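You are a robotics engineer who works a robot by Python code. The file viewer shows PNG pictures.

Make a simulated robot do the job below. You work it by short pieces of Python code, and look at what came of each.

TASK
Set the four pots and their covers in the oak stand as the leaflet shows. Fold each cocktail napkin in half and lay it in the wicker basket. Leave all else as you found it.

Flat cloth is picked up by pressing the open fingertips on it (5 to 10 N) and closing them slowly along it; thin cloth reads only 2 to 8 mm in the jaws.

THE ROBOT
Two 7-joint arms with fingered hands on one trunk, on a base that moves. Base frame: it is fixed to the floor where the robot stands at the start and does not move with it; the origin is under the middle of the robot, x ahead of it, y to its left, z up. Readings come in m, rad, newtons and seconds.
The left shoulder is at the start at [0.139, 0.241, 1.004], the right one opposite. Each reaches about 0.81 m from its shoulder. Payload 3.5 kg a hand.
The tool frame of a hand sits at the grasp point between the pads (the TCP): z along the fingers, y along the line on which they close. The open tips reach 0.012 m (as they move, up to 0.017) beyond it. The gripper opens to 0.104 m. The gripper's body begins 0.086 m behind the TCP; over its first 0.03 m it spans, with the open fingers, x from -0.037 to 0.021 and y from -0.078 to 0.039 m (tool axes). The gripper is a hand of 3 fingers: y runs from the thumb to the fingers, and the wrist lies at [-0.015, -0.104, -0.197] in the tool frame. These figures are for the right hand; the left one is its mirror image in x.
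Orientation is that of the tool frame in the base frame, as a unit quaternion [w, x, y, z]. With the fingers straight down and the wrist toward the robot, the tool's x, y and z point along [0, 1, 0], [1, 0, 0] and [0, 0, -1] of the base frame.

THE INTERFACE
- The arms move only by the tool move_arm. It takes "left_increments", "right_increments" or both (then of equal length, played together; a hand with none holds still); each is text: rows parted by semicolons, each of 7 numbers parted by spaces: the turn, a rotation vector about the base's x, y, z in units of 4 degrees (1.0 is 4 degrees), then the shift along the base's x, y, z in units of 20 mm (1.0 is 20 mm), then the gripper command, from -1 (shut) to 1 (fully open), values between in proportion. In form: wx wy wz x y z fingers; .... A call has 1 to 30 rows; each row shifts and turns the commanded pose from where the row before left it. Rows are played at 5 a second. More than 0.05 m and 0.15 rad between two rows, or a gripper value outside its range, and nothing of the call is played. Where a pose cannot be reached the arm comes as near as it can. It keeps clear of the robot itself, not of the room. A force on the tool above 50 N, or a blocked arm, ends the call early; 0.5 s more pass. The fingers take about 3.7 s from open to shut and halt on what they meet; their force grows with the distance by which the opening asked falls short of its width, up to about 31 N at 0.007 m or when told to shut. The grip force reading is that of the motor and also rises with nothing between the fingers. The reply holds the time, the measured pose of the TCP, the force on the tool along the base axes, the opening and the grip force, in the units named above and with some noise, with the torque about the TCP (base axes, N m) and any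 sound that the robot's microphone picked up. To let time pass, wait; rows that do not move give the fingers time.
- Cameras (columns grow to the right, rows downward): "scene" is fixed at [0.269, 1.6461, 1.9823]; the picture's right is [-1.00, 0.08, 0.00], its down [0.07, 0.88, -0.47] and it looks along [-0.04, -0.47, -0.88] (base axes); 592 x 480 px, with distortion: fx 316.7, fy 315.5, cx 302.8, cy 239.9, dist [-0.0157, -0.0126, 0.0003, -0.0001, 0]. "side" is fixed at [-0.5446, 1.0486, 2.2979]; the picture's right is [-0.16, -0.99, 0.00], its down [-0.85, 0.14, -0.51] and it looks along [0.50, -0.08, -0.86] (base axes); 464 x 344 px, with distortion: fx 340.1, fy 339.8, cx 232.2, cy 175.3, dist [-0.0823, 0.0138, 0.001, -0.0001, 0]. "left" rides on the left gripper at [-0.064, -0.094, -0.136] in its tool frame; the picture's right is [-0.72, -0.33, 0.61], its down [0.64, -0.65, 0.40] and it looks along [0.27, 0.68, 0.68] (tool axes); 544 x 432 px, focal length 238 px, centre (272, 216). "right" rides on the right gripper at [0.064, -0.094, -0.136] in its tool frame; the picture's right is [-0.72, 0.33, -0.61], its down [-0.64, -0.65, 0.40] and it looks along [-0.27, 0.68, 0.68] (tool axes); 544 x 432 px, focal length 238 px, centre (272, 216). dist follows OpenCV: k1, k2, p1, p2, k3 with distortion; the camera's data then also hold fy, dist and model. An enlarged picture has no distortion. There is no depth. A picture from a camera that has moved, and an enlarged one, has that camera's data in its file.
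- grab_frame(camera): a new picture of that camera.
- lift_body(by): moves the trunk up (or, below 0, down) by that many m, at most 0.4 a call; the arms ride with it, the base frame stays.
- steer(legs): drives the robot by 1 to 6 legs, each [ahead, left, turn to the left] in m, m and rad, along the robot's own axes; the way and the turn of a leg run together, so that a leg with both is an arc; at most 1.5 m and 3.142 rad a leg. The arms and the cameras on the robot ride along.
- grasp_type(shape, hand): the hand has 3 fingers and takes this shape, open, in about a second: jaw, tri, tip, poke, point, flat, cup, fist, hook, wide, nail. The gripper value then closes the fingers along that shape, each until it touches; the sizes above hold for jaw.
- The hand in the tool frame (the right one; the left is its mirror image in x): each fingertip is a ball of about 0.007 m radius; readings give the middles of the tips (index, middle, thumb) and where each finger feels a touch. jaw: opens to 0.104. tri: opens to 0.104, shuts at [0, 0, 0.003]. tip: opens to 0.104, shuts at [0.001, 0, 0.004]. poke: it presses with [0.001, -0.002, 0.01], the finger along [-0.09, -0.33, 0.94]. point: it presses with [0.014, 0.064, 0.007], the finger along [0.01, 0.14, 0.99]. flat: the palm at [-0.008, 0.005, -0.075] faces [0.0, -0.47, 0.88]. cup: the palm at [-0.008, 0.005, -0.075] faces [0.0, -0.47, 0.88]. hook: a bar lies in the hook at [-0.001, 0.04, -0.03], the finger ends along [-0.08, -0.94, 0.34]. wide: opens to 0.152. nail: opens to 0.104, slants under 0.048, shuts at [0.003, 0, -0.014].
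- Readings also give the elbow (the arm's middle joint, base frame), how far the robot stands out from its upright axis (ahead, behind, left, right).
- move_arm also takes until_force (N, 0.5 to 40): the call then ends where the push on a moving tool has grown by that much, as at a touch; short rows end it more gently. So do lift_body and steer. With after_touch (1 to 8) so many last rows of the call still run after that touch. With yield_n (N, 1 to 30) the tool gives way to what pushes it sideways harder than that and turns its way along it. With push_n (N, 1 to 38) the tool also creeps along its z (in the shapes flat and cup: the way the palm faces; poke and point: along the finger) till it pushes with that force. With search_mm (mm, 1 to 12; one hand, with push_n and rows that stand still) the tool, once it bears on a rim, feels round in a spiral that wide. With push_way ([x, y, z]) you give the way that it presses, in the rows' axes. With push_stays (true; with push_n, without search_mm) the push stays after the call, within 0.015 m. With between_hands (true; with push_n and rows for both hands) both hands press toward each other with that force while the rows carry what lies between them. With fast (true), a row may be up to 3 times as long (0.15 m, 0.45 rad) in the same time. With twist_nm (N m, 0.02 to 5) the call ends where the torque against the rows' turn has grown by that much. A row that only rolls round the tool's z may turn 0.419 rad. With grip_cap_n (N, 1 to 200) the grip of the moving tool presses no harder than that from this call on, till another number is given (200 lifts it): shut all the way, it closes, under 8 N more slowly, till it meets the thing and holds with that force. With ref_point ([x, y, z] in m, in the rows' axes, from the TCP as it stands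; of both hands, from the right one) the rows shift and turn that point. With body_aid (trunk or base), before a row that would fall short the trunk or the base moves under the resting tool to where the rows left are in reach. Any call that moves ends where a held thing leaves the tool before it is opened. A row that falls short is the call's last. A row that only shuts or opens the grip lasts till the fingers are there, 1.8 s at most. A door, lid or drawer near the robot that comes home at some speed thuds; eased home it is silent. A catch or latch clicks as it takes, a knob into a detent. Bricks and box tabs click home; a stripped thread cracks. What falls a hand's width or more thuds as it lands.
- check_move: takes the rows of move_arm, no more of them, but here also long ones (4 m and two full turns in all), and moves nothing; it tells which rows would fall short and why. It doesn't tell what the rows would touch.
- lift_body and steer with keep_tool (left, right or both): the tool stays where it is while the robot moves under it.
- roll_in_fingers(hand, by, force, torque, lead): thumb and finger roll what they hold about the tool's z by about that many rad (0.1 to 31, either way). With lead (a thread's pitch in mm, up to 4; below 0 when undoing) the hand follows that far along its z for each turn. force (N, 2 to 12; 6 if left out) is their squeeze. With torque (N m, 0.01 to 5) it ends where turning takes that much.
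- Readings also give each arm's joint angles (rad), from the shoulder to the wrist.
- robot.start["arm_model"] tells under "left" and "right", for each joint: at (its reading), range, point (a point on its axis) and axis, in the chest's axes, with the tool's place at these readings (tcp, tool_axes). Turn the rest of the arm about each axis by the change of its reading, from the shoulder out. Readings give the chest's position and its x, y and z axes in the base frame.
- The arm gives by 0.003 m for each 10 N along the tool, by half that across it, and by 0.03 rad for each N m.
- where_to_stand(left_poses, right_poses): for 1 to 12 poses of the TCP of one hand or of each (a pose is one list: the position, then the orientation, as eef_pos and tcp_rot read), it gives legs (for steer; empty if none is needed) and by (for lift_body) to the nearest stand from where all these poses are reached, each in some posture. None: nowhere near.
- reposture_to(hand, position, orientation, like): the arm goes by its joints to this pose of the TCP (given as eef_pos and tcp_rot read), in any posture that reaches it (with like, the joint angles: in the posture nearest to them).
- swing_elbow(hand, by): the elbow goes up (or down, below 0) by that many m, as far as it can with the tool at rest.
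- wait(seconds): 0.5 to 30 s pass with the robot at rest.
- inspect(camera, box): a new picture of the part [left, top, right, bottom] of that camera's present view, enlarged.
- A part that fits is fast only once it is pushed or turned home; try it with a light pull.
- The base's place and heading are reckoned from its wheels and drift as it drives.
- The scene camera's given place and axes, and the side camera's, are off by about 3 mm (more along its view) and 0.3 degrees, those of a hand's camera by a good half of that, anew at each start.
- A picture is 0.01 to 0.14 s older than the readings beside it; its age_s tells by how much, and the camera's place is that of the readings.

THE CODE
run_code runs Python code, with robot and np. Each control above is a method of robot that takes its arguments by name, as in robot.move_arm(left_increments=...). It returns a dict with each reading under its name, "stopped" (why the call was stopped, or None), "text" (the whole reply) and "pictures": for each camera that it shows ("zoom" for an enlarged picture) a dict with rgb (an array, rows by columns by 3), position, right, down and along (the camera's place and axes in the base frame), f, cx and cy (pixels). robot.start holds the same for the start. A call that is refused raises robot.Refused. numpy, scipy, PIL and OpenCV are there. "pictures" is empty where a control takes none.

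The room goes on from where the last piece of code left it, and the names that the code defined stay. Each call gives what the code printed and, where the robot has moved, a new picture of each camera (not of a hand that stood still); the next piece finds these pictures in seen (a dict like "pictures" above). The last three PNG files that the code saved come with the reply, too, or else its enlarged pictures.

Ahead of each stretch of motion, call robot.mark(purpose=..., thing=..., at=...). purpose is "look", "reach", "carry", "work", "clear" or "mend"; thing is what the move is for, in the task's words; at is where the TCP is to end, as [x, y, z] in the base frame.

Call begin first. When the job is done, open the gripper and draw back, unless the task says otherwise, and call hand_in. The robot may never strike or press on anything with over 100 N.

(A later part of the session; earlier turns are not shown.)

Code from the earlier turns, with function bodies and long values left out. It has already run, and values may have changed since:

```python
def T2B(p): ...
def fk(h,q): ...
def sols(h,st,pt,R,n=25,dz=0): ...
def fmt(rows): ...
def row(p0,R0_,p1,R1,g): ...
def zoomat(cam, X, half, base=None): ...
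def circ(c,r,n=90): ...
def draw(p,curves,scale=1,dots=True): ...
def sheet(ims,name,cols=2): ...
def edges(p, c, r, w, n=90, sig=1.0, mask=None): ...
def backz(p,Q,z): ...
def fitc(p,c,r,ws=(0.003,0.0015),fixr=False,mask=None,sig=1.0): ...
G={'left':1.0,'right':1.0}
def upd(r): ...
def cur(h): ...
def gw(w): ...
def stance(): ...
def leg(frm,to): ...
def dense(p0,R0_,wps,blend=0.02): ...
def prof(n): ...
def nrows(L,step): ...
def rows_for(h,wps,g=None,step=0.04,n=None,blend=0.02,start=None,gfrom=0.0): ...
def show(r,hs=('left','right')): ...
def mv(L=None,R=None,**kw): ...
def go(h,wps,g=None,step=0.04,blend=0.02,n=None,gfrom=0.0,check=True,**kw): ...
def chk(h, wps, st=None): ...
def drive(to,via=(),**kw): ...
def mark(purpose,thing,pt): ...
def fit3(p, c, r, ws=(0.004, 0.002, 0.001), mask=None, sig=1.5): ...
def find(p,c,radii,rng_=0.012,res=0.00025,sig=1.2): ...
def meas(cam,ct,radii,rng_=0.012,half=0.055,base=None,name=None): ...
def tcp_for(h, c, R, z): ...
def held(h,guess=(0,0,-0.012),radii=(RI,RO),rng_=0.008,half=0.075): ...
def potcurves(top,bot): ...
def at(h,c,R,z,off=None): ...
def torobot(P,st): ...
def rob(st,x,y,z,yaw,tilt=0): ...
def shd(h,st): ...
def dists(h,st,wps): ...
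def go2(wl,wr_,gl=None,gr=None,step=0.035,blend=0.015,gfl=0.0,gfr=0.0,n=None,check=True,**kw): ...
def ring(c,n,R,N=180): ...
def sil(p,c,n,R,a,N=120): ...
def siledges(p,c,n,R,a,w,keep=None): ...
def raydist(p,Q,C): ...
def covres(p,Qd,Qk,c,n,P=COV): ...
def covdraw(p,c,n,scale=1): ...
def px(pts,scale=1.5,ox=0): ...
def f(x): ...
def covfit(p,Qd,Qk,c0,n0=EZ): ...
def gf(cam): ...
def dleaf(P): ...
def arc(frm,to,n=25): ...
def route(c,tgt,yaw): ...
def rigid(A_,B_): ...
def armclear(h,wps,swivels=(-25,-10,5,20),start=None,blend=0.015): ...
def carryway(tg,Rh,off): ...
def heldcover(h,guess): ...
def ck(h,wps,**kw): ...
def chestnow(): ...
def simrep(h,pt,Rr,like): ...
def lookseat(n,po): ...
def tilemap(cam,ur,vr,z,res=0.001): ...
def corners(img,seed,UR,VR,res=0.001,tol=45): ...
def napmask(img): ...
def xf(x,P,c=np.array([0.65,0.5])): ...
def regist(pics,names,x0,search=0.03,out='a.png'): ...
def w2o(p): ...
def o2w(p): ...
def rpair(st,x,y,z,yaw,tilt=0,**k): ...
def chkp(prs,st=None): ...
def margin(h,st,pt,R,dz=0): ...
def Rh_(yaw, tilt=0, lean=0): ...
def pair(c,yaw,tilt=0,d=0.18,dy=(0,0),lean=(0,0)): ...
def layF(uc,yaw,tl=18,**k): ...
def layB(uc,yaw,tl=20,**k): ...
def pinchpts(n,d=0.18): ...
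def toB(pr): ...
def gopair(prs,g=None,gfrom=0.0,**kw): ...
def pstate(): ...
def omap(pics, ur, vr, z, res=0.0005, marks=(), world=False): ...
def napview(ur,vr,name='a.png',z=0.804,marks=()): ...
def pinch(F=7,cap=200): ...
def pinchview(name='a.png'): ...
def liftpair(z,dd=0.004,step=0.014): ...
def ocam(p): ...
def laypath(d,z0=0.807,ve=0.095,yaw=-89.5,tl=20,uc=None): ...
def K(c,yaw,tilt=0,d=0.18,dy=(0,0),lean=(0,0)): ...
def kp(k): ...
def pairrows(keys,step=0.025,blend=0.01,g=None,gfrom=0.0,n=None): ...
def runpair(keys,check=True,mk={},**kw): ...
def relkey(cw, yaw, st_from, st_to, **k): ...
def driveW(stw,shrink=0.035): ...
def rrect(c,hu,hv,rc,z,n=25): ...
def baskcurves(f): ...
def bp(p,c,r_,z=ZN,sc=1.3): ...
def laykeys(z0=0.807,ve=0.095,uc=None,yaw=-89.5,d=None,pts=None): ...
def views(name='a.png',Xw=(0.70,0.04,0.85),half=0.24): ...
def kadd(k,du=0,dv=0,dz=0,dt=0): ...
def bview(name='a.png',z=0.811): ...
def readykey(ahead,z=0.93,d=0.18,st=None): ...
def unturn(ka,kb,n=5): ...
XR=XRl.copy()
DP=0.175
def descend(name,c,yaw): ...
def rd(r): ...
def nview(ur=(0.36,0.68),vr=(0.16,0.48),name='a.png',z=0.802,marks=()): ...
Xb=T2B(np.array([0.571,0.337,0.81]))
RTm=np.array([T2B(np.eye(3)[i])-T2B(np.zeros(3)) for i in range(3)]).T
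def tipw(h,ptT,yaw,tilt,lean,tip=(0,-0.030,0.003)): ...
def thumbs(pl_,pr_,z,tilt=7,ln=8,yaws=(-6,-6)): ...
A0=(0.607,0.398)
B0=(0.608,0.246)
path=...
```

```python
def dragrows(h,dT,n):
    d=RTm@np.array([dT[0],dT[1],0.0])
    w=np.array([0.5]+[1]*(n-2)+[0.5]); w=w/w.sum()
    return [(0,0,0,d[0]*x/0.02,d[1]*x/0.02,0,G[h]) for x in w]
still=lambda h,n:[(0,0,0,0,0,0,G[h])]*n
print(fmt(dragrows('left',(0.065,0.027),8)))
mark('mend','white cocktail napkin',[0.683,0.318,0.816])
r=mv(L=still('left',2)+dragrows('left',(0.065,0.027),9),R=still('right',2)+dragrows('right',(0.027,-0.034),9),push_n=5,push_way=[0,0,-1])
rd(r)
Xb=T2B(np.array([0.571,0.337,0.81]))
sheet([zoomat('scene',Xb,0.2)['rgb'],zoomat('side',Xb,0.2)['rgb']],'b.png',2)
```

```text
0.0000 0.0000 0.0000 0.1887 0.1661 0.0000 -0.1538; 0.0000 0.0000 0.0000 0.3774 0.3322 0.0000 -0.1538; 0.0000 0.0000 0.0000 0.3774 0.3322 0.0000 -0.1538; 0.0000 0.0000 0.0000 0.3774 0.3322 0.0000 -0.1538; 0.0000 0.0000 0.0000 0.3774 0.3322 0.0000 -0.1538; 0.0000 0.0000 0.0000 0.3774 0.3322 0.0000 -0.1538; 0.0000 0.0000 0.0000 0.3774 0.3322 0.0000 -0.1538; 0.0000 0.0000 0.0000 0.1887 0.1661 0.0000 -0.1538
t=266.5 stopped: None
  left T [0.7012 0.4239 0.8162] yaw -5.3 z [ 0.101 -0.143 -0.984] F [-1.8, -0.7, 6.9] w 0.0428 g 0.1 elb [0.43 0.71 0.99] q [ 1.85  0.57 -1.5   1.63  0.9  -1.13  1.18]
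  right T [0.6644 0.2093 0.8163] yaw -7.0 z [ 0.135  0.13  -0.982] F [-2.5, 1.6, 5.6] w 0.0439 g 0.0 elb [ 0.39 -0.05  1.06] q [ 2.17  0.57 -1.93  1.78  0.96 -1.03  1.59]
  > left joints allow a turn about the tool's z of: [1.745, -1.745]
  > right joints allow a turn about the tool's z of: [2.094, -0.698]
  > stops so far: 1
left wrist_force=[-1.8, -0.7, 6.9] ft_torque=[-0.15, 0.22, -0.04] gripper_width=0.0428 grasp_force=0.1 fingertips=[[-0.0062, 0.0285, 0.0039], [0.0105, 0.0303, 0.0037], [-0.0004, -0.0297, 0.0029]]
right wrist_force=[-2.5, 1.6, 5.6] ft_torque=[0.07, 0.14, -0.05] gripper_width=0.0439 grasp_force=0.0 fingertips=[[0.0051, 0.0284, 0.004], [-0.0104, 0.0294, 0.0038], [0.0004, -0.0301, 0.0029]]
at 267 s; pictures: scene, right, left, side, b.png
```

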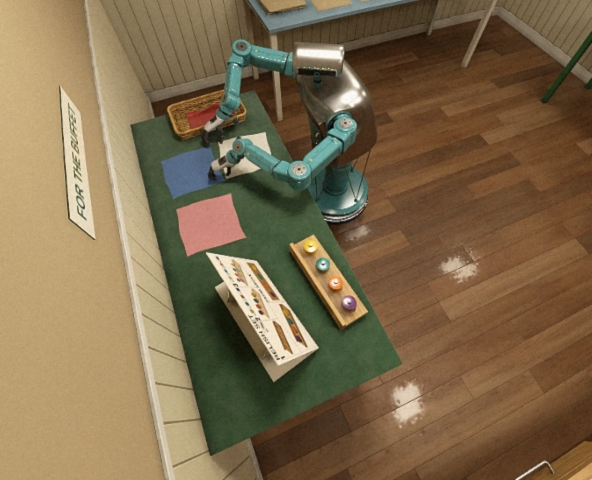

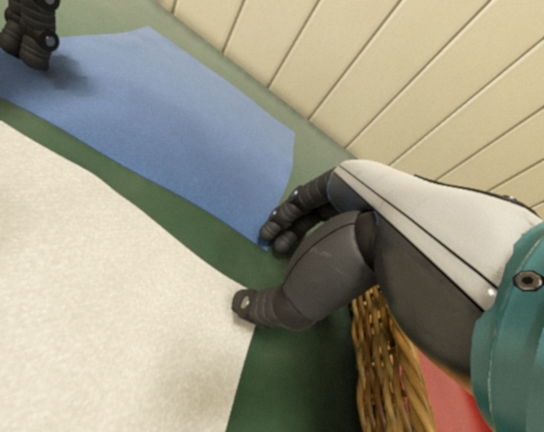

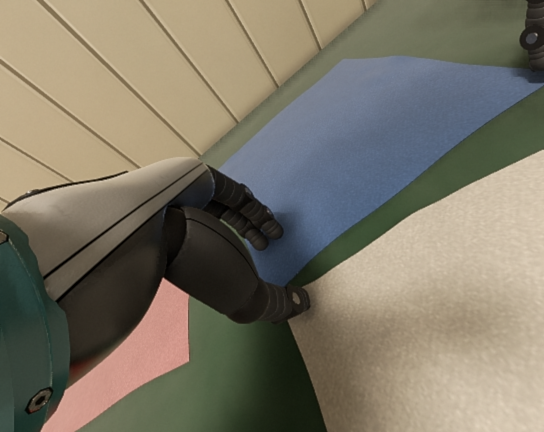

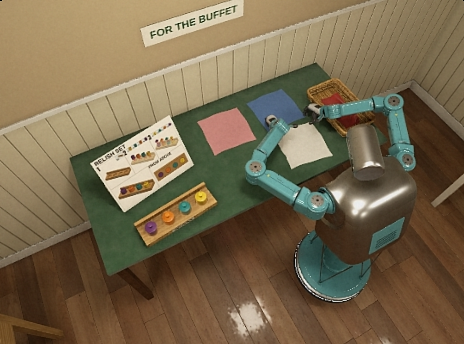

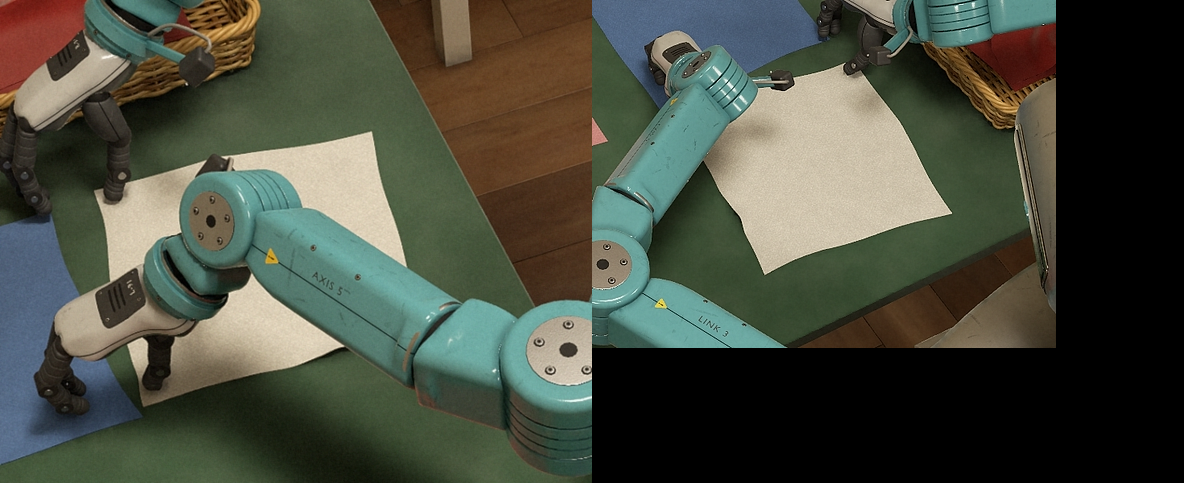

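```python
c0=(0.547,0.337); y0=-8.5
mark('reach','white cocktail napkin',[c0[0],c0[1],0.8135])
path=[thumbs((0.670,0.424),(0.634,0.213),0.83,6,7),kp(K([0.62,0.326,0.865],-7.5,2,d=0.19,lean=(-3,3))),kp(K([c0[0],c0[1],0.875],y0,0.5,d=DP))]
gopair(path,g=gw(0.04),step=0.02)
nview(ur=(0.38,0.72),vr=(0.17,0.50))
Xb=T2B(np.array([0.59,0.345,0.81]))
zs=zoomat('scene',Xb,0.22); zd=zoomat('side',Xb,0.22)
sheet([zs['rgb'],zd['rgb']],'b.png',2)
```

```text
t=269.0 stopped: None
  left T [0.561  0.4243 0.8718] yaw -8.4 z [ 0.013 -0.002 -1.   ] F [0.1, 0.1, 0.5] w 0.0418 g 0.1 elb [0.42 0.73 1.03] q [ 2.02  0.64 -1.46  2.11  1.09 -1.55  1.36]
  right T [0.5352 0.2483 0.8722] yaw -8.8 z [ 0.013 -0.006 -1.   ] F [-0.5, 0.0, -0.5] w 0.0394 g 0.0 elb [ 0.38 -0.02  1.12] q [ 2.38  0.47 -1.83  2.11  1.25 -1.44  1.78]
  > left joints allow a turn about the tool's z of: [3.665, -2.443]
  > right joints allow a turn about the tool's z of: [2.094, -4.014]
  > stops so far: 1
at 269 s; pictures: scene, right, left, side, a.png, b.png
```

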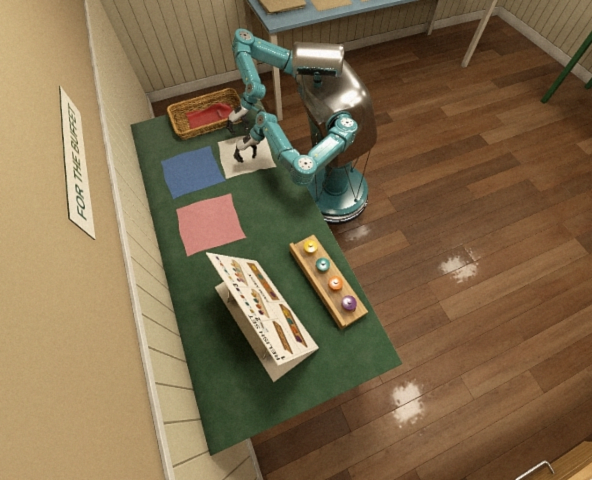

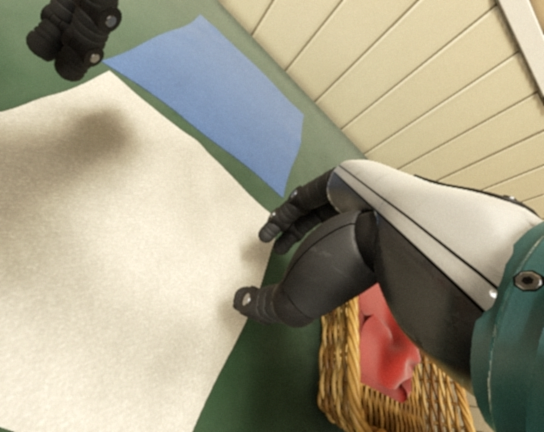

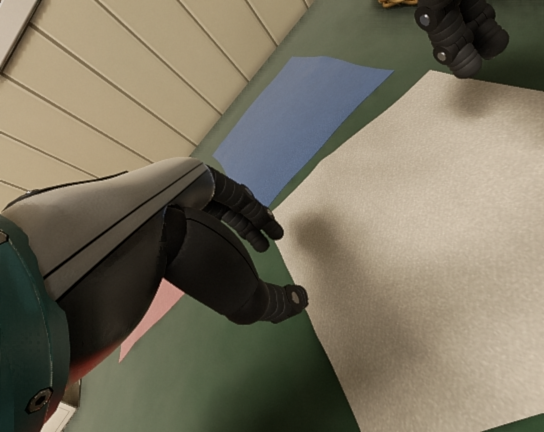

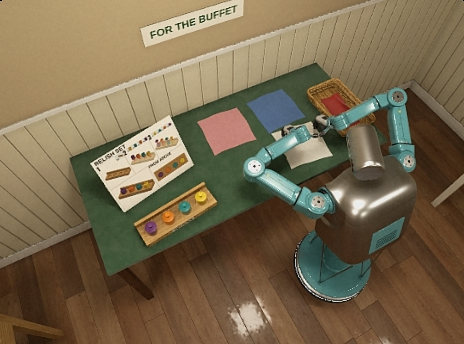

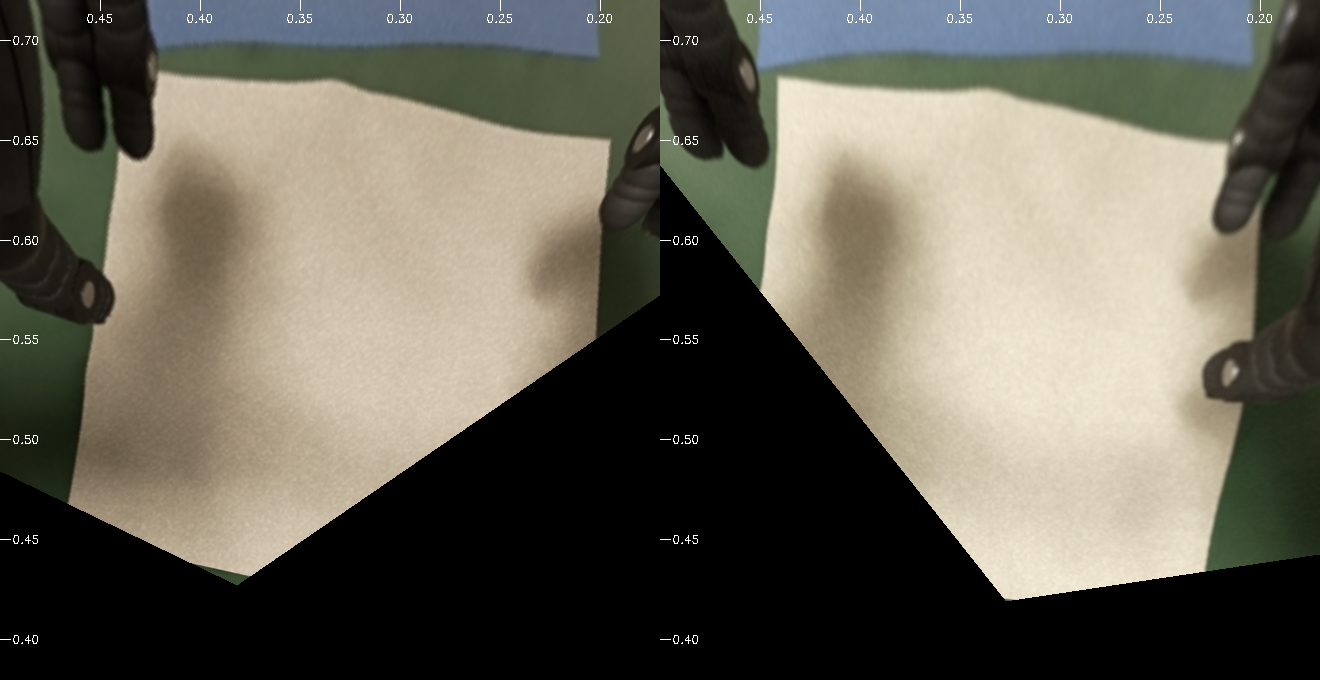

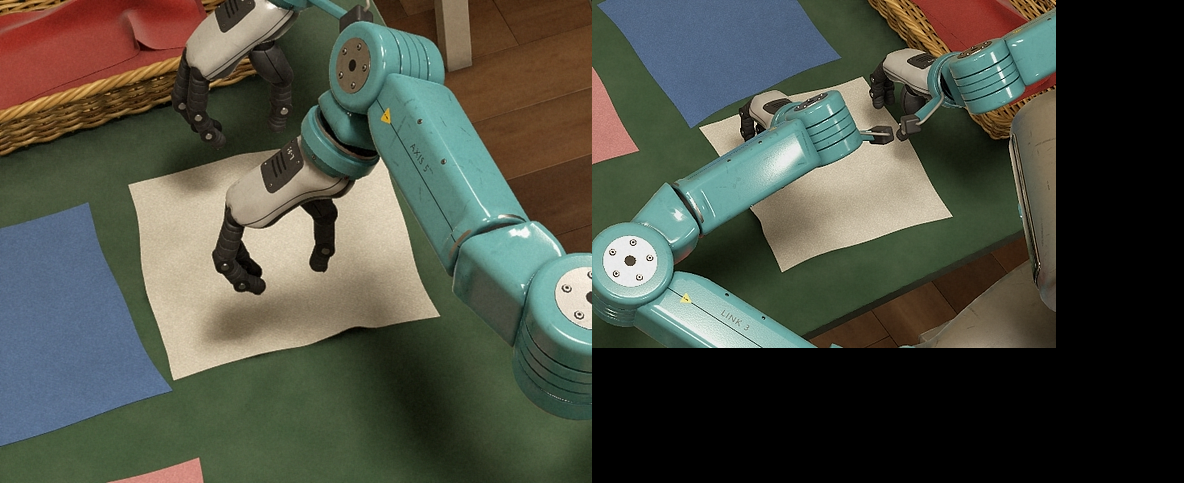

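```python
XRS=XR.copy()
def fitnap(name,cguess,rot,search=0.012,cams=('left',)):
    global XR
    sv=XR.copy()
    XR=np.array([0,0,np.radians(rot)]); c,_=pinchpts(name,DP)
    XR[:2]=np.array(cguess)-c[:2]
    x=regist([gf(k) for k in cams],[name],XR.copy(),search,'a.png')
    XR=x; c,y=pinchpts(name,DP); XR=sv
    return c,y
print(fitnap('white',(0.548,0.335),-4.2,cams=('right',)))
cl,yl=fitnap('white',(0.548,0.335),-4.2); print(cl,yl)
```

```text
reg [-0.0155 -0.0095] rot -4.68 n 56 med res 0.0006
(array([0.5412, 0.3326, 0.802 ]), np.float64(-9.02037736590173))
reg [-0.0097 -0.0118] rot -5.30 n 32 med res 0.0005
[0.5453 0.3313 0.802 ] -9.644798824946497
at 269 s; pictures: a.png
```

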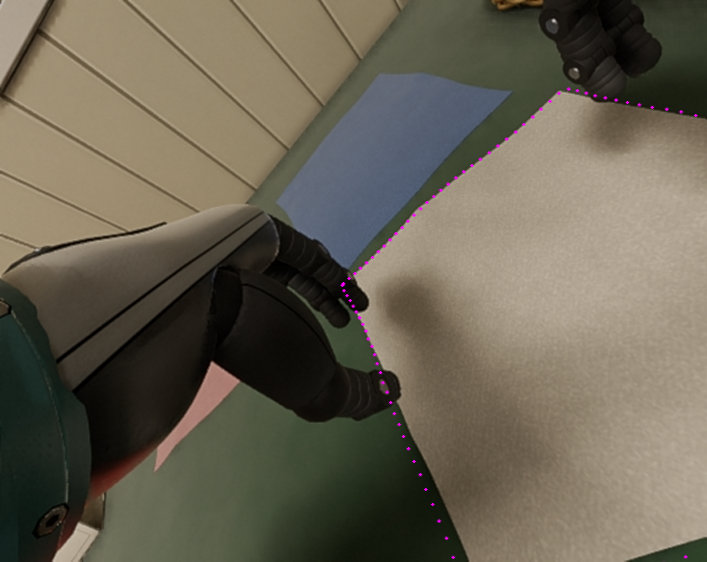

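```python
cl=np.array([0.545,0.3285]); yl=-9.8
def pr2(c,z,yaw,tl,tr,d=None):
    d=DP if d is None else d
    return (kp(K([c[0],c[1],z],yaw,tl,d=d))[0],kp(K([c[0],c[1],z],yaw,tr,d=d))[1])
def ftT(r,h):
    F=RTm.T@np.array(r[h+'_wrist_force']); T=RTm.T@np.array(r[h+'_ft_torque']); return F,T
def gop(prs,**kw):
    return go2([(T2B(p[0][0]),p[0][1]) for p in prs],[(T2B(p[1][0]),p[1][1]) for p in prs],**kw)
TL,TR=0.9,0.2
mark('reach','white cocktail napkin',[cl[0],cl[1],0.8135])
gopair([pr2(cl,0.835,yl,TL,TR),pr2(cl,0.815,yl,TL,TR)],step=0.016)
def zero():
    rs=[robot.grab_frame(camera='left') for _ in range(1)]
    return rs
z0r=robot.grab_frame(camera='left'); print([k for k in z0r.keys()])
```

```text
t=270.6 stopped: None
  left T [0.56   0.4147 0.8149] yaw -9.6 z [ 0.014 -0.001 -1.   ] F [0.0, 0.2, 0.7] w 0.0418 g 0.0 elb [0.42 0.73 1.  ] q [ 1.93  0.62 -1.55  2.13  0.94 -1.48  1.41]
  right T [0.53   0.2424 0.8138] yaw -9.4 z [-0.003  0.001 -1.   ] F [-0.2, -0.3, 0.0] w 0.0394 g 0.0 elb [ 0.39 -0.02  1.09] q [ 2.29  0.47 -1.92  2.16  1.12 -1.4   1.88]
  > left joints allow a turn about the tool's z of: [3.84, -1.92]
  > right joints allow a turn about the tool's z of: [1.571, -4.189]
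  > stops so far: 1
['stopped', 'text', 'taken', 'pictures']
at 271 s; pictures: scene, right, left, side
```

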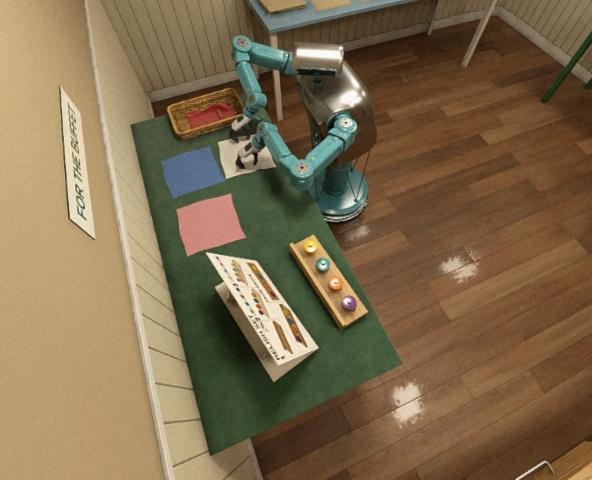

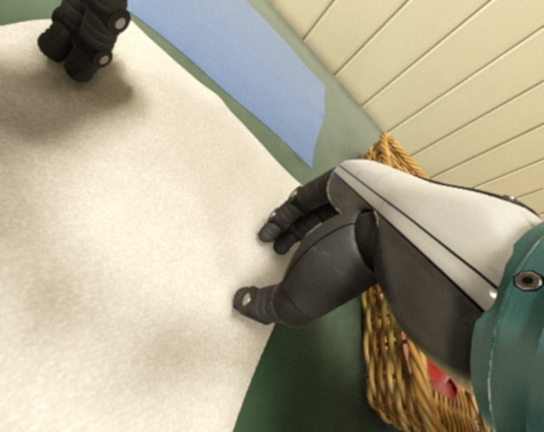

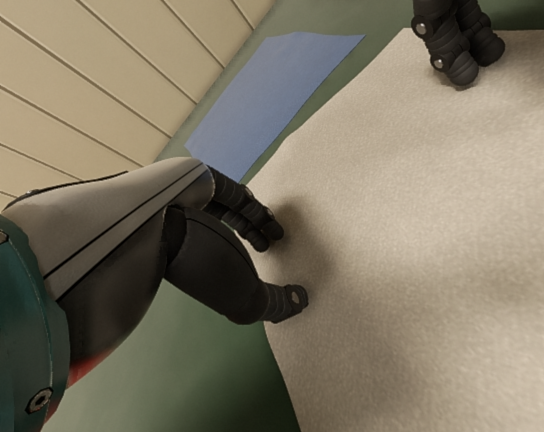

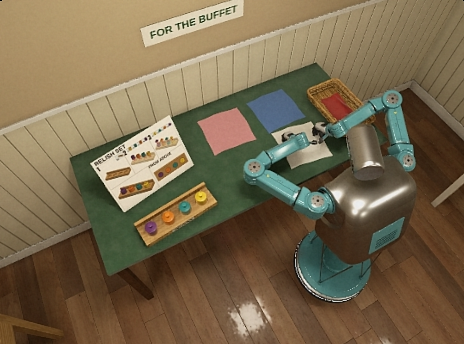

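```python
Z0=robot.wait(seconds=0.5); rd(Z0)
def bal(r,Z=None):
    Z=Z0 if Z is None else Z
    out={}
    for h in ('left','right'):
        F,T=ftT(r,h); F0,T0=ftT(Z,h); F=F-F0; T=T-T0
        R=RTm.T@cur(h)[1]
        Ft=R.T@F; Tt=R.T@T     # tool axes
        # contact at z=+0.011 in tool frame
        zc=0.011
        y=(Tt[0]+zc*Ft[1])/Ft[2] if abs(Ft[2])>0.5 else np.nan
        x=-(Tt[1]-zc*Ft[0])/Ft[2] if abs(Ft[2])>0.5 else np.nan
        print(h,'F tool',np.round(Ft,1),'cp x %.4f y %.4f'%(x,y),'touch',r.get(h+'_touch'),'tips',r[h+'_fingertips'],'w',r[h+'_gripper_width'],'g',r[h+'_grasp_force'])
        out[h]=(x,y,Ft)
    return out
mark('work','white cocktail napkin',[cl[0],cl[1],0.812])
r=mv(L=still('left',4),R=still('right',4),push_n=7)
b=bal(r)
```

```text
left wrist_force=[0.0, 0.2, 0.7] mean force=[0.06, 0.1, 0.87] ft_torque=[-0.04, 0.04, -0.02] gripper_width=0.0418 grasp_force=0.1 fingertips=[[-0.0063, 0.0269, 0.004], [0.0113, 0.0289, 0.0039], [0.0008, -0.028, 0.0032]]
right wrist_force=[-0.2, -0.1, 0.1] mean force=[-0.38, -0.22, -0.05] ft_torque=[0.01, -0.05, 0.02] gripper_width=0.0394 grasp_force=0.1 fingertips=[[0.0067, 0.0272, 0.0038], [-0.011, 0.0263, 0.0035], [-0.0002, -0.0278, 0.0033]]
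t=272.4 stopped: None
  left T [0.5589 0.4143 0.811 ] yaw -9.6 z [ 0.013 -0.002 -1.   ] F [-1.8, 0.0, 6.4] w 0.0343 g 4.4 elb [0.42 0.72 1.  ] q [ 1.92  0.62 -1.55  2.13  0.93 -1.47  1.41]
  right T [0.5307 0.2425 0.8126] yaw -9.4 z [ 0.  0. -1.] F [-0.6, -1.3, 8.0] w 0.0398 g 0.2 elb [ 0.39 -0.02  1.09] q [ 2.28  0.47 -1.92  2.15  1.11 -1.4   1.88]
  > left_touch: [-, -, [-0.0046, -0.0211, 0.0111]]
  > left joints allow a turn about the tool's z of: [3.84, -1.92]
  > right joints allow a turn about the tool's z of: [1.571, -4.189]
  > stops so far: 1
left F tool [ 0.1 -1.7 -5.7] cp x 0.0028 y -0.0263 touch [None, None, [-0.0046, -0.0211, 0.0111]] tips [[-0.0056, 0.0187, 0.0035], [0.0117, 0.0249, 0.0027], [0.0004, -0.0186, 0.0021]] w 0.0343 g 4.4
right F tool [-1.1 -0.6 -7.9] cp x -0.0036 y 0.0012 touch None tips [[0.0067, 0.0272, 0.0038], [-0.011, 0.0263, 0.0035], [-0.0002, -0.0278, 0.0033]] w 0.0398 g 0.2
at 272 s; pictures: scene, left, side
```

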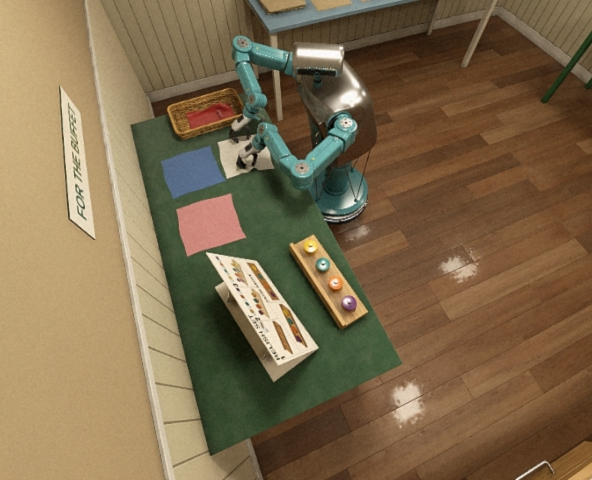

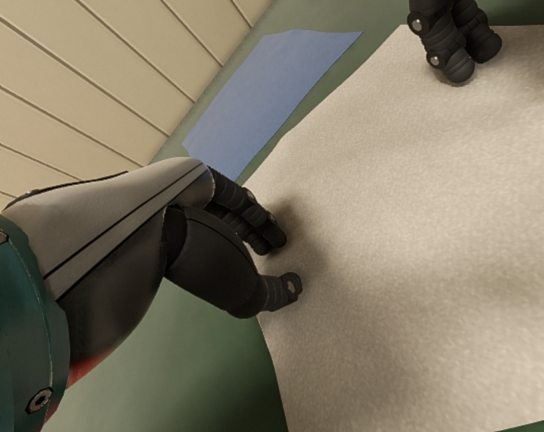

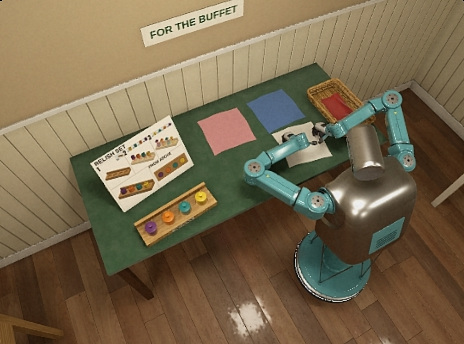

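```python
def tiltrow(h,deg,n=1,dz=0.0):
    R=cur(h)[1]; ax=-R[:,0]  # +deg raises the finger side
    w=ax*deg/4.0/n
    return [(w[0],w[1],w[2],0,0,dz/0.02/n,G[h])]*n
# sign check
R=cur('left')[1]; w=np.array(tiltrow('left',1.0)[0][:3])*np.radians(4)
from scipy.spatial.transform import Rotation as Rot_
print((Rot_.from_rotvec(w).as_matrix()@R)[2,1]-R[2,1])
g=gw(0.042)
r=mv(L=[(0,0,0,0,0,0,g)]*3)
b=bal(r)
```

```text
0.01744902721909761
t=274.5 stopped: None
  left T [0.5588 0.4142 0.8117] yaw -9.6 z [ 0.013 -0.002 -1.   ] F [-1.4, 0.0, 4.8] w 0.0418 g 13.4 elb [0.42 0.72 1.  ] q [ 1.92  0.62 -1.55  2.13  0.94 -1.47  1.41]
  > left_touch: [-, -, [-0.0041, -0.0295, 0.0108]]
  > left joints allow a turn about the tool's z of: [3.84, -1.92]
  > stops so far: 1
left F tool [ 0.  -1.4 -4.1] cp x 0.0045 y -0.0399 touch [None, None, [-0.0041, -0.0295, 0.0108]] tips [[-0.0065, 0.0235, 0.0034], [0.0117, 0.0279, 0.0028], [0.0001, -0.0276, 0.0018]] w 0.0418 g 13.4
right F tool [-0.7 -0.2 -7.7] cp x -0.0112 y -0.0057 touch None tips [[0.0067, 0.0272, 0.0038], [-0.011, 0.0263, 0.0035], [0.0005, -0.0263, 0.003]] w 0.0394 g 0.1
at 275 s; pictures: scene, left, side
```

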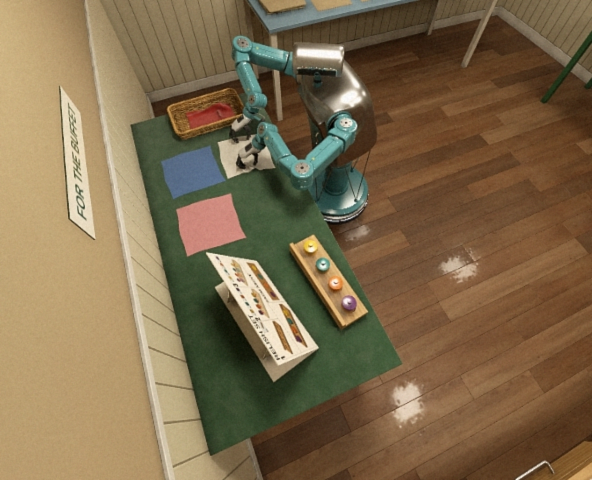

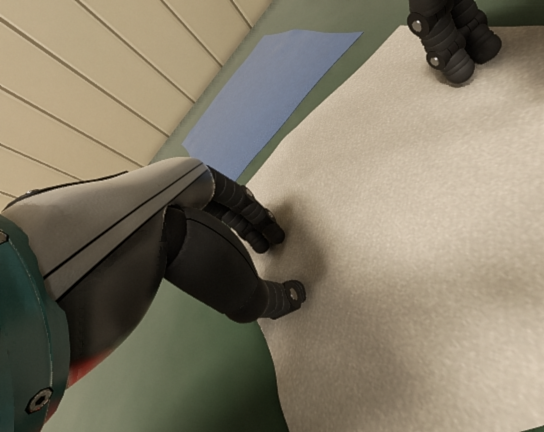

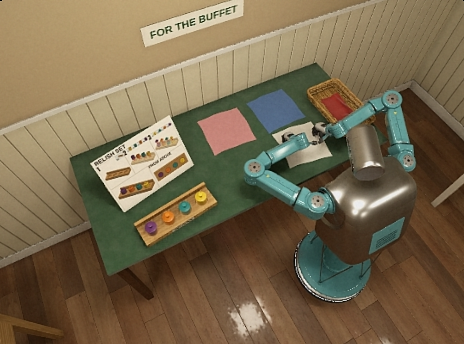

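```python
r=mv(L=tiltrow('left',-1.6,2)+still('left',2),R=tiltrow('right',-0.6,2)+still('right',2),push_n=8)
b=bal(r)
```

```text
t=276.6 stopped: None
  left T [0.5609 0.4138 0.8119] yaw -9.9 z [-0.001 -0.003 -1.   ] F [1.3, 1.0, 9.4] w 0.0265 g 0.2 elb [0.42 0.72 1.  ] q [ 1.92  0.62 -1.55  2.11  0.95 -1.46  1.4 ]
  right T [0.5309 0.2426 0.8125] yaw -9.5 z [-0.006 -0.001 -1.   ] F [0.1, -0.4, 6.7] w 0.0405 g 0.1 elb [ 0.39 -0.02  1.09] q [ 2.28  0.47 -1.92  2.15  1.11 -1.4   1.88]
  > left_touch: [-, -, [-0.0051, -0.0227, 0.0127]]
  > left joints allow a turn about the tool's z of: [3.84, -2.269]
  > right joints allow a turn about the tool's z of: [1.571, -4.189]
  > stops so far: 1
left F tool [ 0.6  1.4 -8.7] cp x -0.0002 y 0.0099 touch [None, None, [-0.0051, -0.0227, 0.0127]] tips [[-0.0057, 0.0189, 0.0039], [0.0109, 0.0203, 0.0042], [0.0006, -0.0202, 0.0031]] w 0.0265 g 0.2
right F tool [-0.4  0.2 -6.6] cp x -0.0162 y 0.0276 touch None tips [[0.0067, 0.0272, 0.0038], [-0.011, 0.0263, 0.0035], [-0.0003, -0.0288, 0.0029]] w 0.0405 g 0.1
at 277 s; pictures: scene, left, side
```

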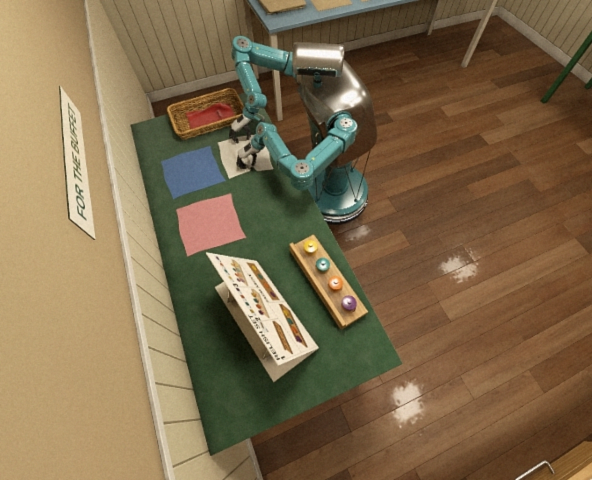

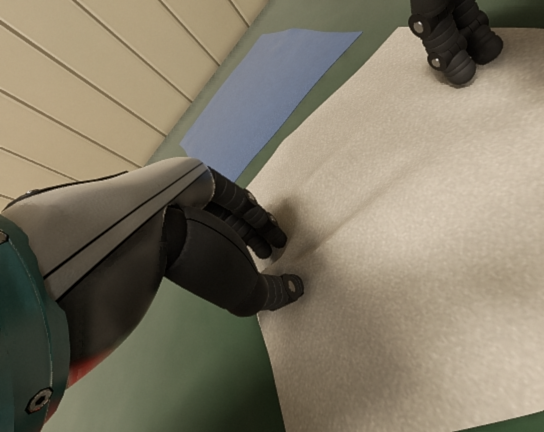

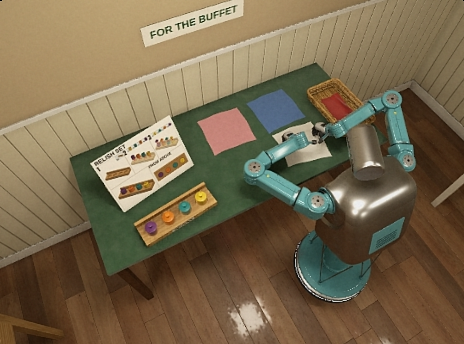

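```python
pinchview()
```

```text
at 277 s; pictures: a.png
```

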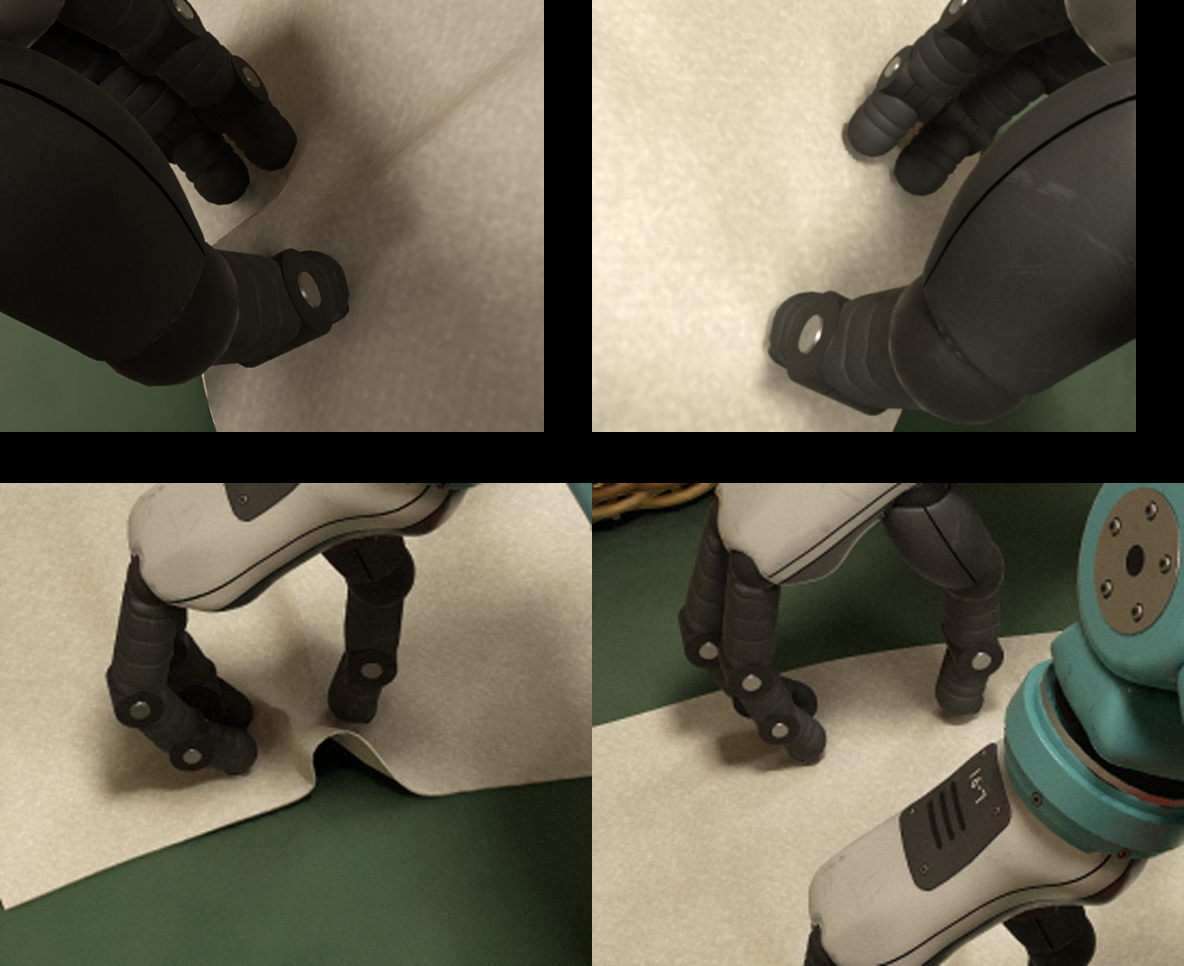

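```python
g=gw(0.034)
R_=tiltrow('right',0.25,1)+still('right',1)+[(0,0,0,0,0,0,g)]*2
r=mv(R=R_,push_n=8)
b=bal(r)
pinchview()
```

```text
t=278.1 stopped: None
  right T [0.5305 0.2427 0.8108] yaw -9.5 z [ 0.002  0.001 -1.   ] F [0.2, 0.9, 6.2] w 0.0201 g 3.2 elb [ 0.39 -0.02  1.09] q [ 2.28  0.47 -1.92  2.16  1.1  -1.4   1.89]
  > left_touch: [-, -, [-0.0041, -0.0235, 0.0116]]
  > right joints allow a turn about the tool's z of: [1.571, -4.189]
  > stops so far: 1
left F tool [ 0.2  1.2 -8.2] cp x -0.0041 y 0.0150 touch [None, None, [-0.0041, -0.0235, 0.0116]] tips [[-0.0057, 0.0189, 0.0039], [0.0109, 0.0203, 0.0042], [0.0006, -0.0202, 0.0031]] w 0.0265 g 0.8
right F tool [ 0.9  0.6 -6.1] cp x -0.0092 y 0.0144 touch None tips [[0.0058, 0.0096, 0.002], [-0.0108, 0.0173, 0.0025], [0.0005, -0.0104, 0.0008]] w 0.0201 g 3.2
at 279 s; pictures: scene, right, side, a.png
```

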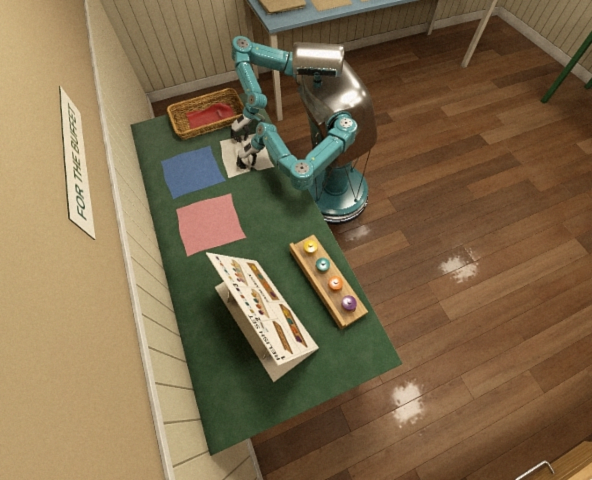

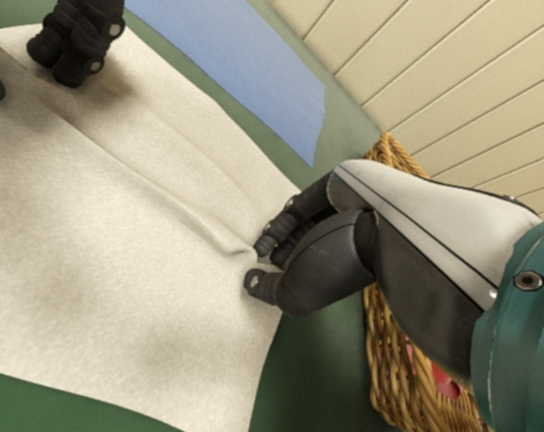

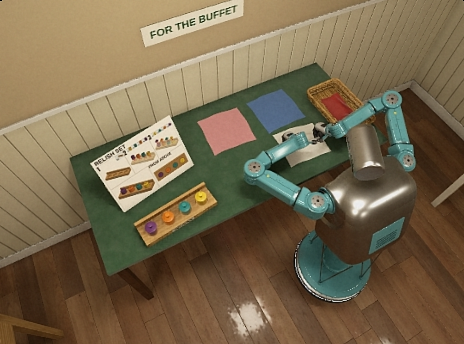

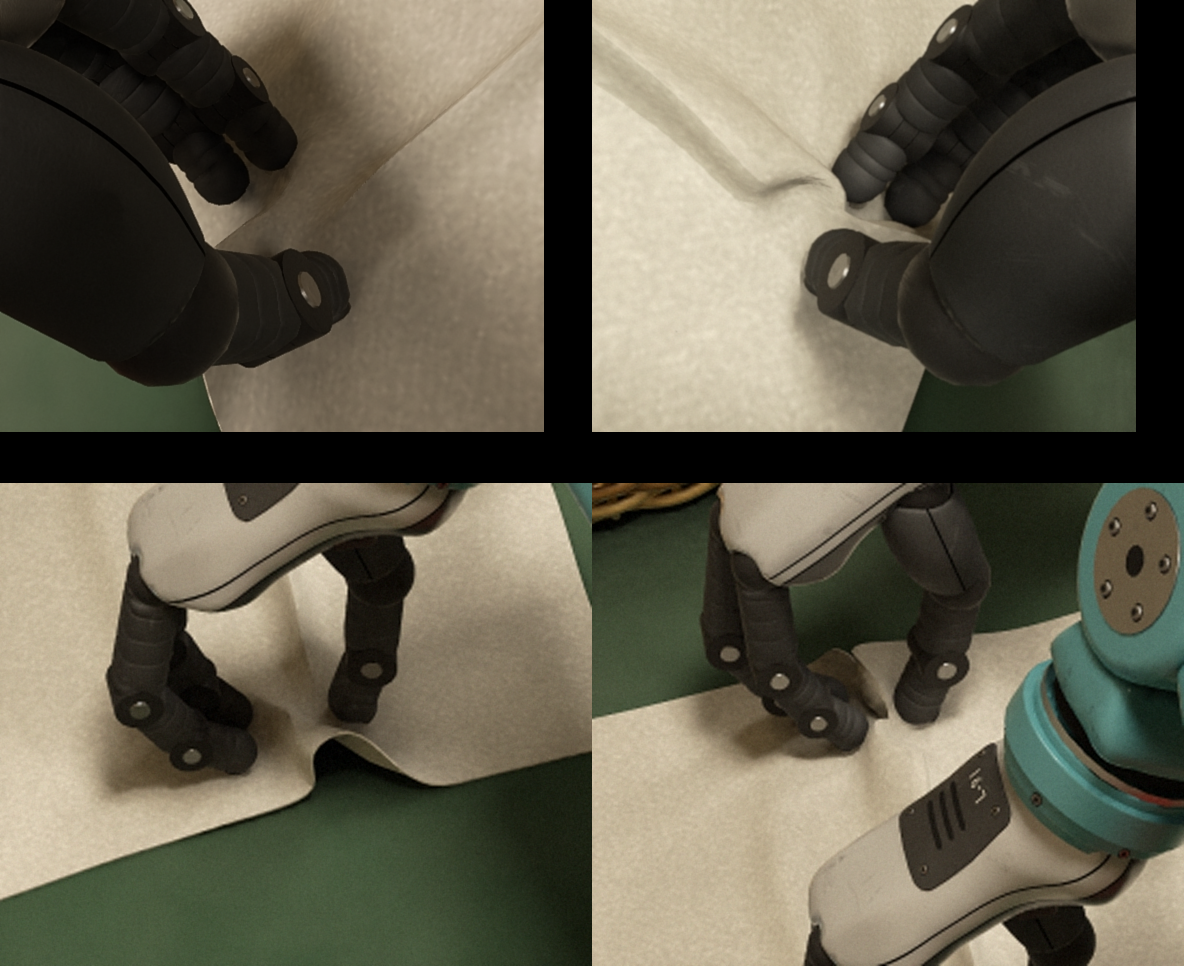

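```python
rows=[(0,0,0,0,0,0,-1)]*3
r=mv(L=rows,R=rows,push_n=7,grip_cap_n=200)
b=bal(r)
pinchview()
```

```text
t=279.9 stopped: None
  left T [0.5598 0.4135 0.8108] yaw -10.0 z [-0.006 -0.001 -1.   ] F [-0.2, -0.8, 9.1] w 0.0109 g 30.6 elb [0.42 0.72 1.  ] q [ 1.92  0.62 -1.55  2.11  0.96 -1.46  1.39]
  right T [0.5307 0.2428 0.8115] yaw -9.5 z [ 0.002  0.004 -1.   ] F [-1.1, 1.9, 8.1] w 0.0065 g 30.9 elb [ 0.39 -0.02  1.09] q [ 2.28  0.47 -1.92  2.15  1.1  -1.4   1.89]
  > left joints allow a turn about the tool's z of: [3.84, -2.269]
  > right joints allow a turn about the tool's z of: [1.571, -4.189]
  > stops so far: 1
left F tool [-1.  -0.4 -8.4] cp x -0.0008 y 0.0062 touch None tips [[-0.005, 0.0104, 0.0009], [0.0099, 0.0092, 0.0015], [-0.0014, -0.0045, -0.0011]] w 0.0109 g 30.6
right F tool [ 2.2 -0.5 -8. ] cp x 0.0057 y 0.0174 touch None tips [[0.0057, 0.0072, 0.0035], [-0.0107, 0.0066, 0.0019], [0.002, -0.0055, -0.0002]] w 0.0065 g 30.9
at 280 s; pictures: scene, right, left, side, a.png
```

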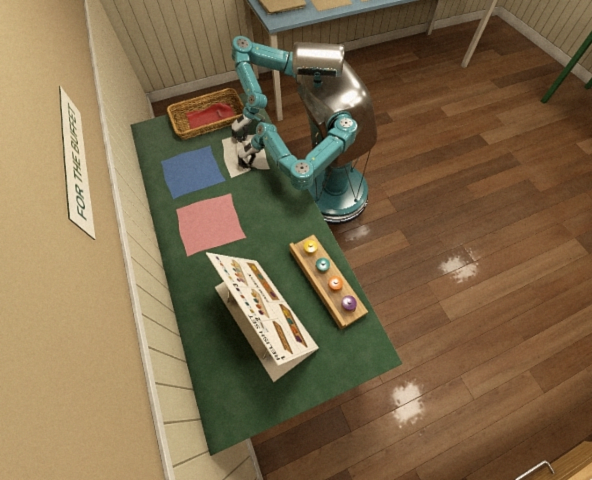

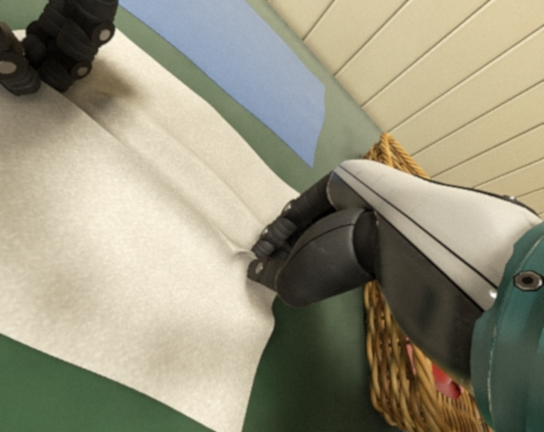

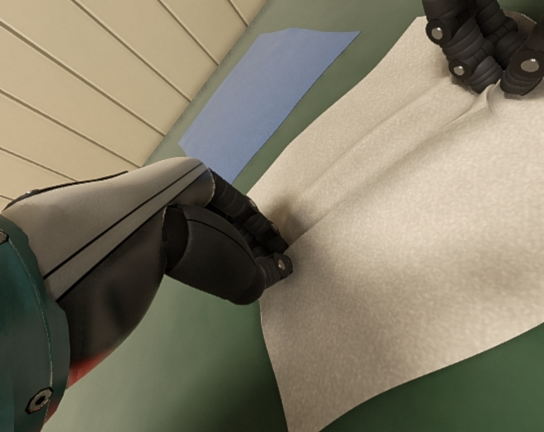

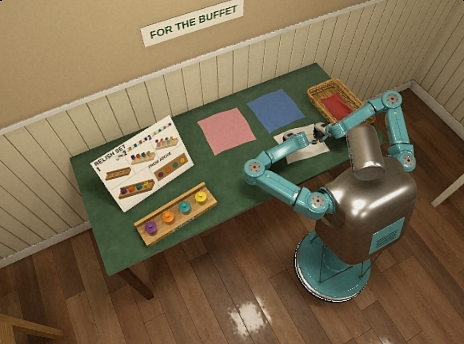

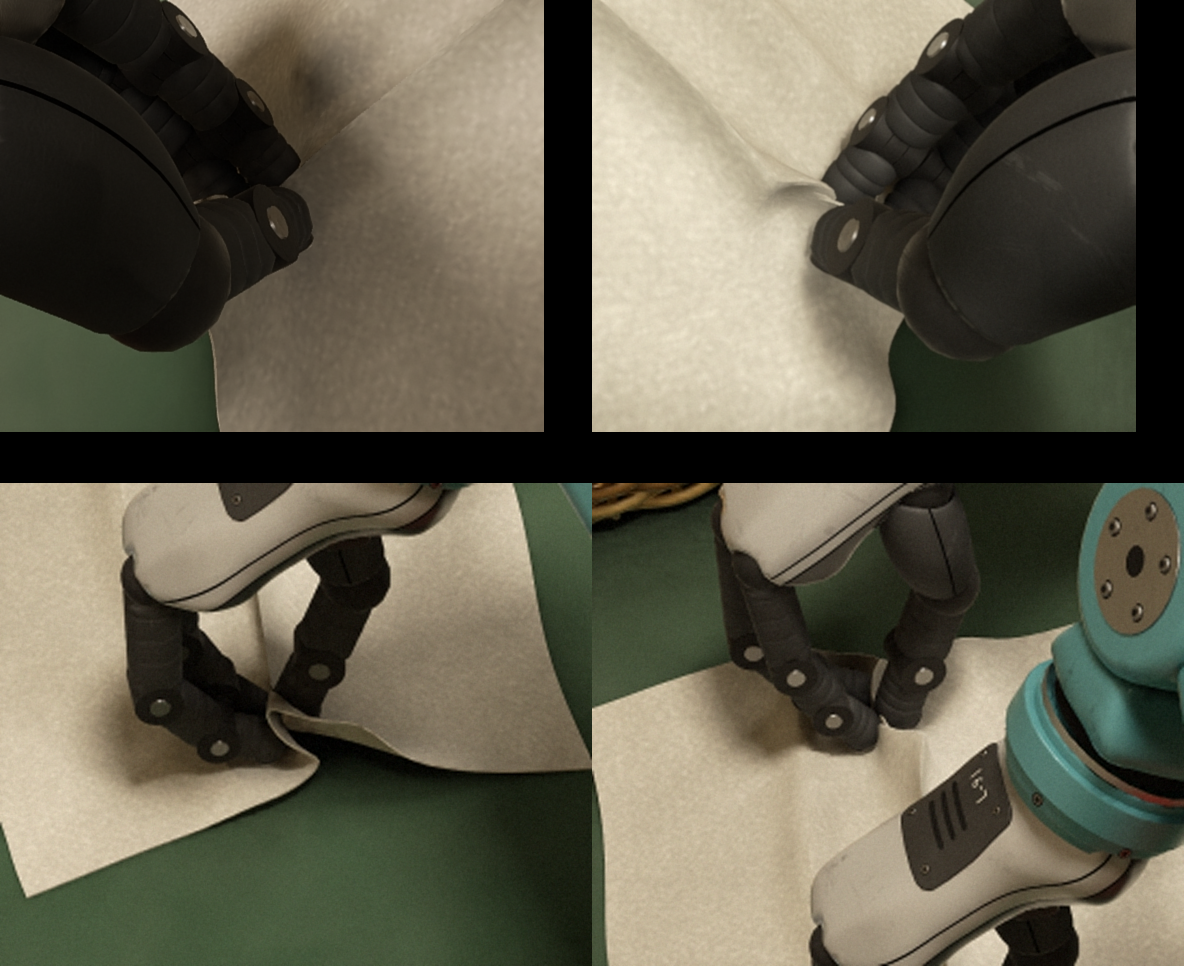

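```python
mark('work','white cocktail napkin',[cl[0],cl[1],0.96])
liftpair(0.96,dd=0.002)
print(pstate())
Xb=T2B(np.array([cl[0],cl[1],0.89]))
def fixview(XT,half=0.2,name='b.png'):
    Xb=T2B(o2w(XT))
    sheet([zoomat('scene',Xb,half)['rgb'],zoomat('side',Xb,half)['rgb']],name,2)
fixview([cl[0],cl[1],0.89],0.16)
```

```text
t=283.5 stopped: None
  left T [0.5596 0.4137 0.9558] yaw -9.9 z [-0.012  0.005 -1.   ] F [0.4, -0.2, 0.0] w 0.0017 g 30.9 elb [0.42 0.71 1.08] q [ 2.16  0.57 -1.33  1.96  1.3  -1.65  1.24]
  right T [0.5302 0.2434 0.9545] yaw -9.5 z [-0.005  0.001 -1.   ] F [-0.2, 0.2, -0.6] w 0.001 g 30.6 elb [ 0.36 -0.03  1.16] q [ 2.51  0.5  -1.7   2.01  1.47 -1.52  1.62]
  > left joints allow a turn about the tool's z of: [2.618, -2.269]
  > right joints allow a turn about the tool's z of: [2.269, -3.316]
  > stops so far: 1
(array([0.5449, 0.3286, 0.9551]), np.float64(-9.779118513929502), np.float64(0.17284267412881574))
at 284 s; pictures: scene, right, left, side, b.png
```

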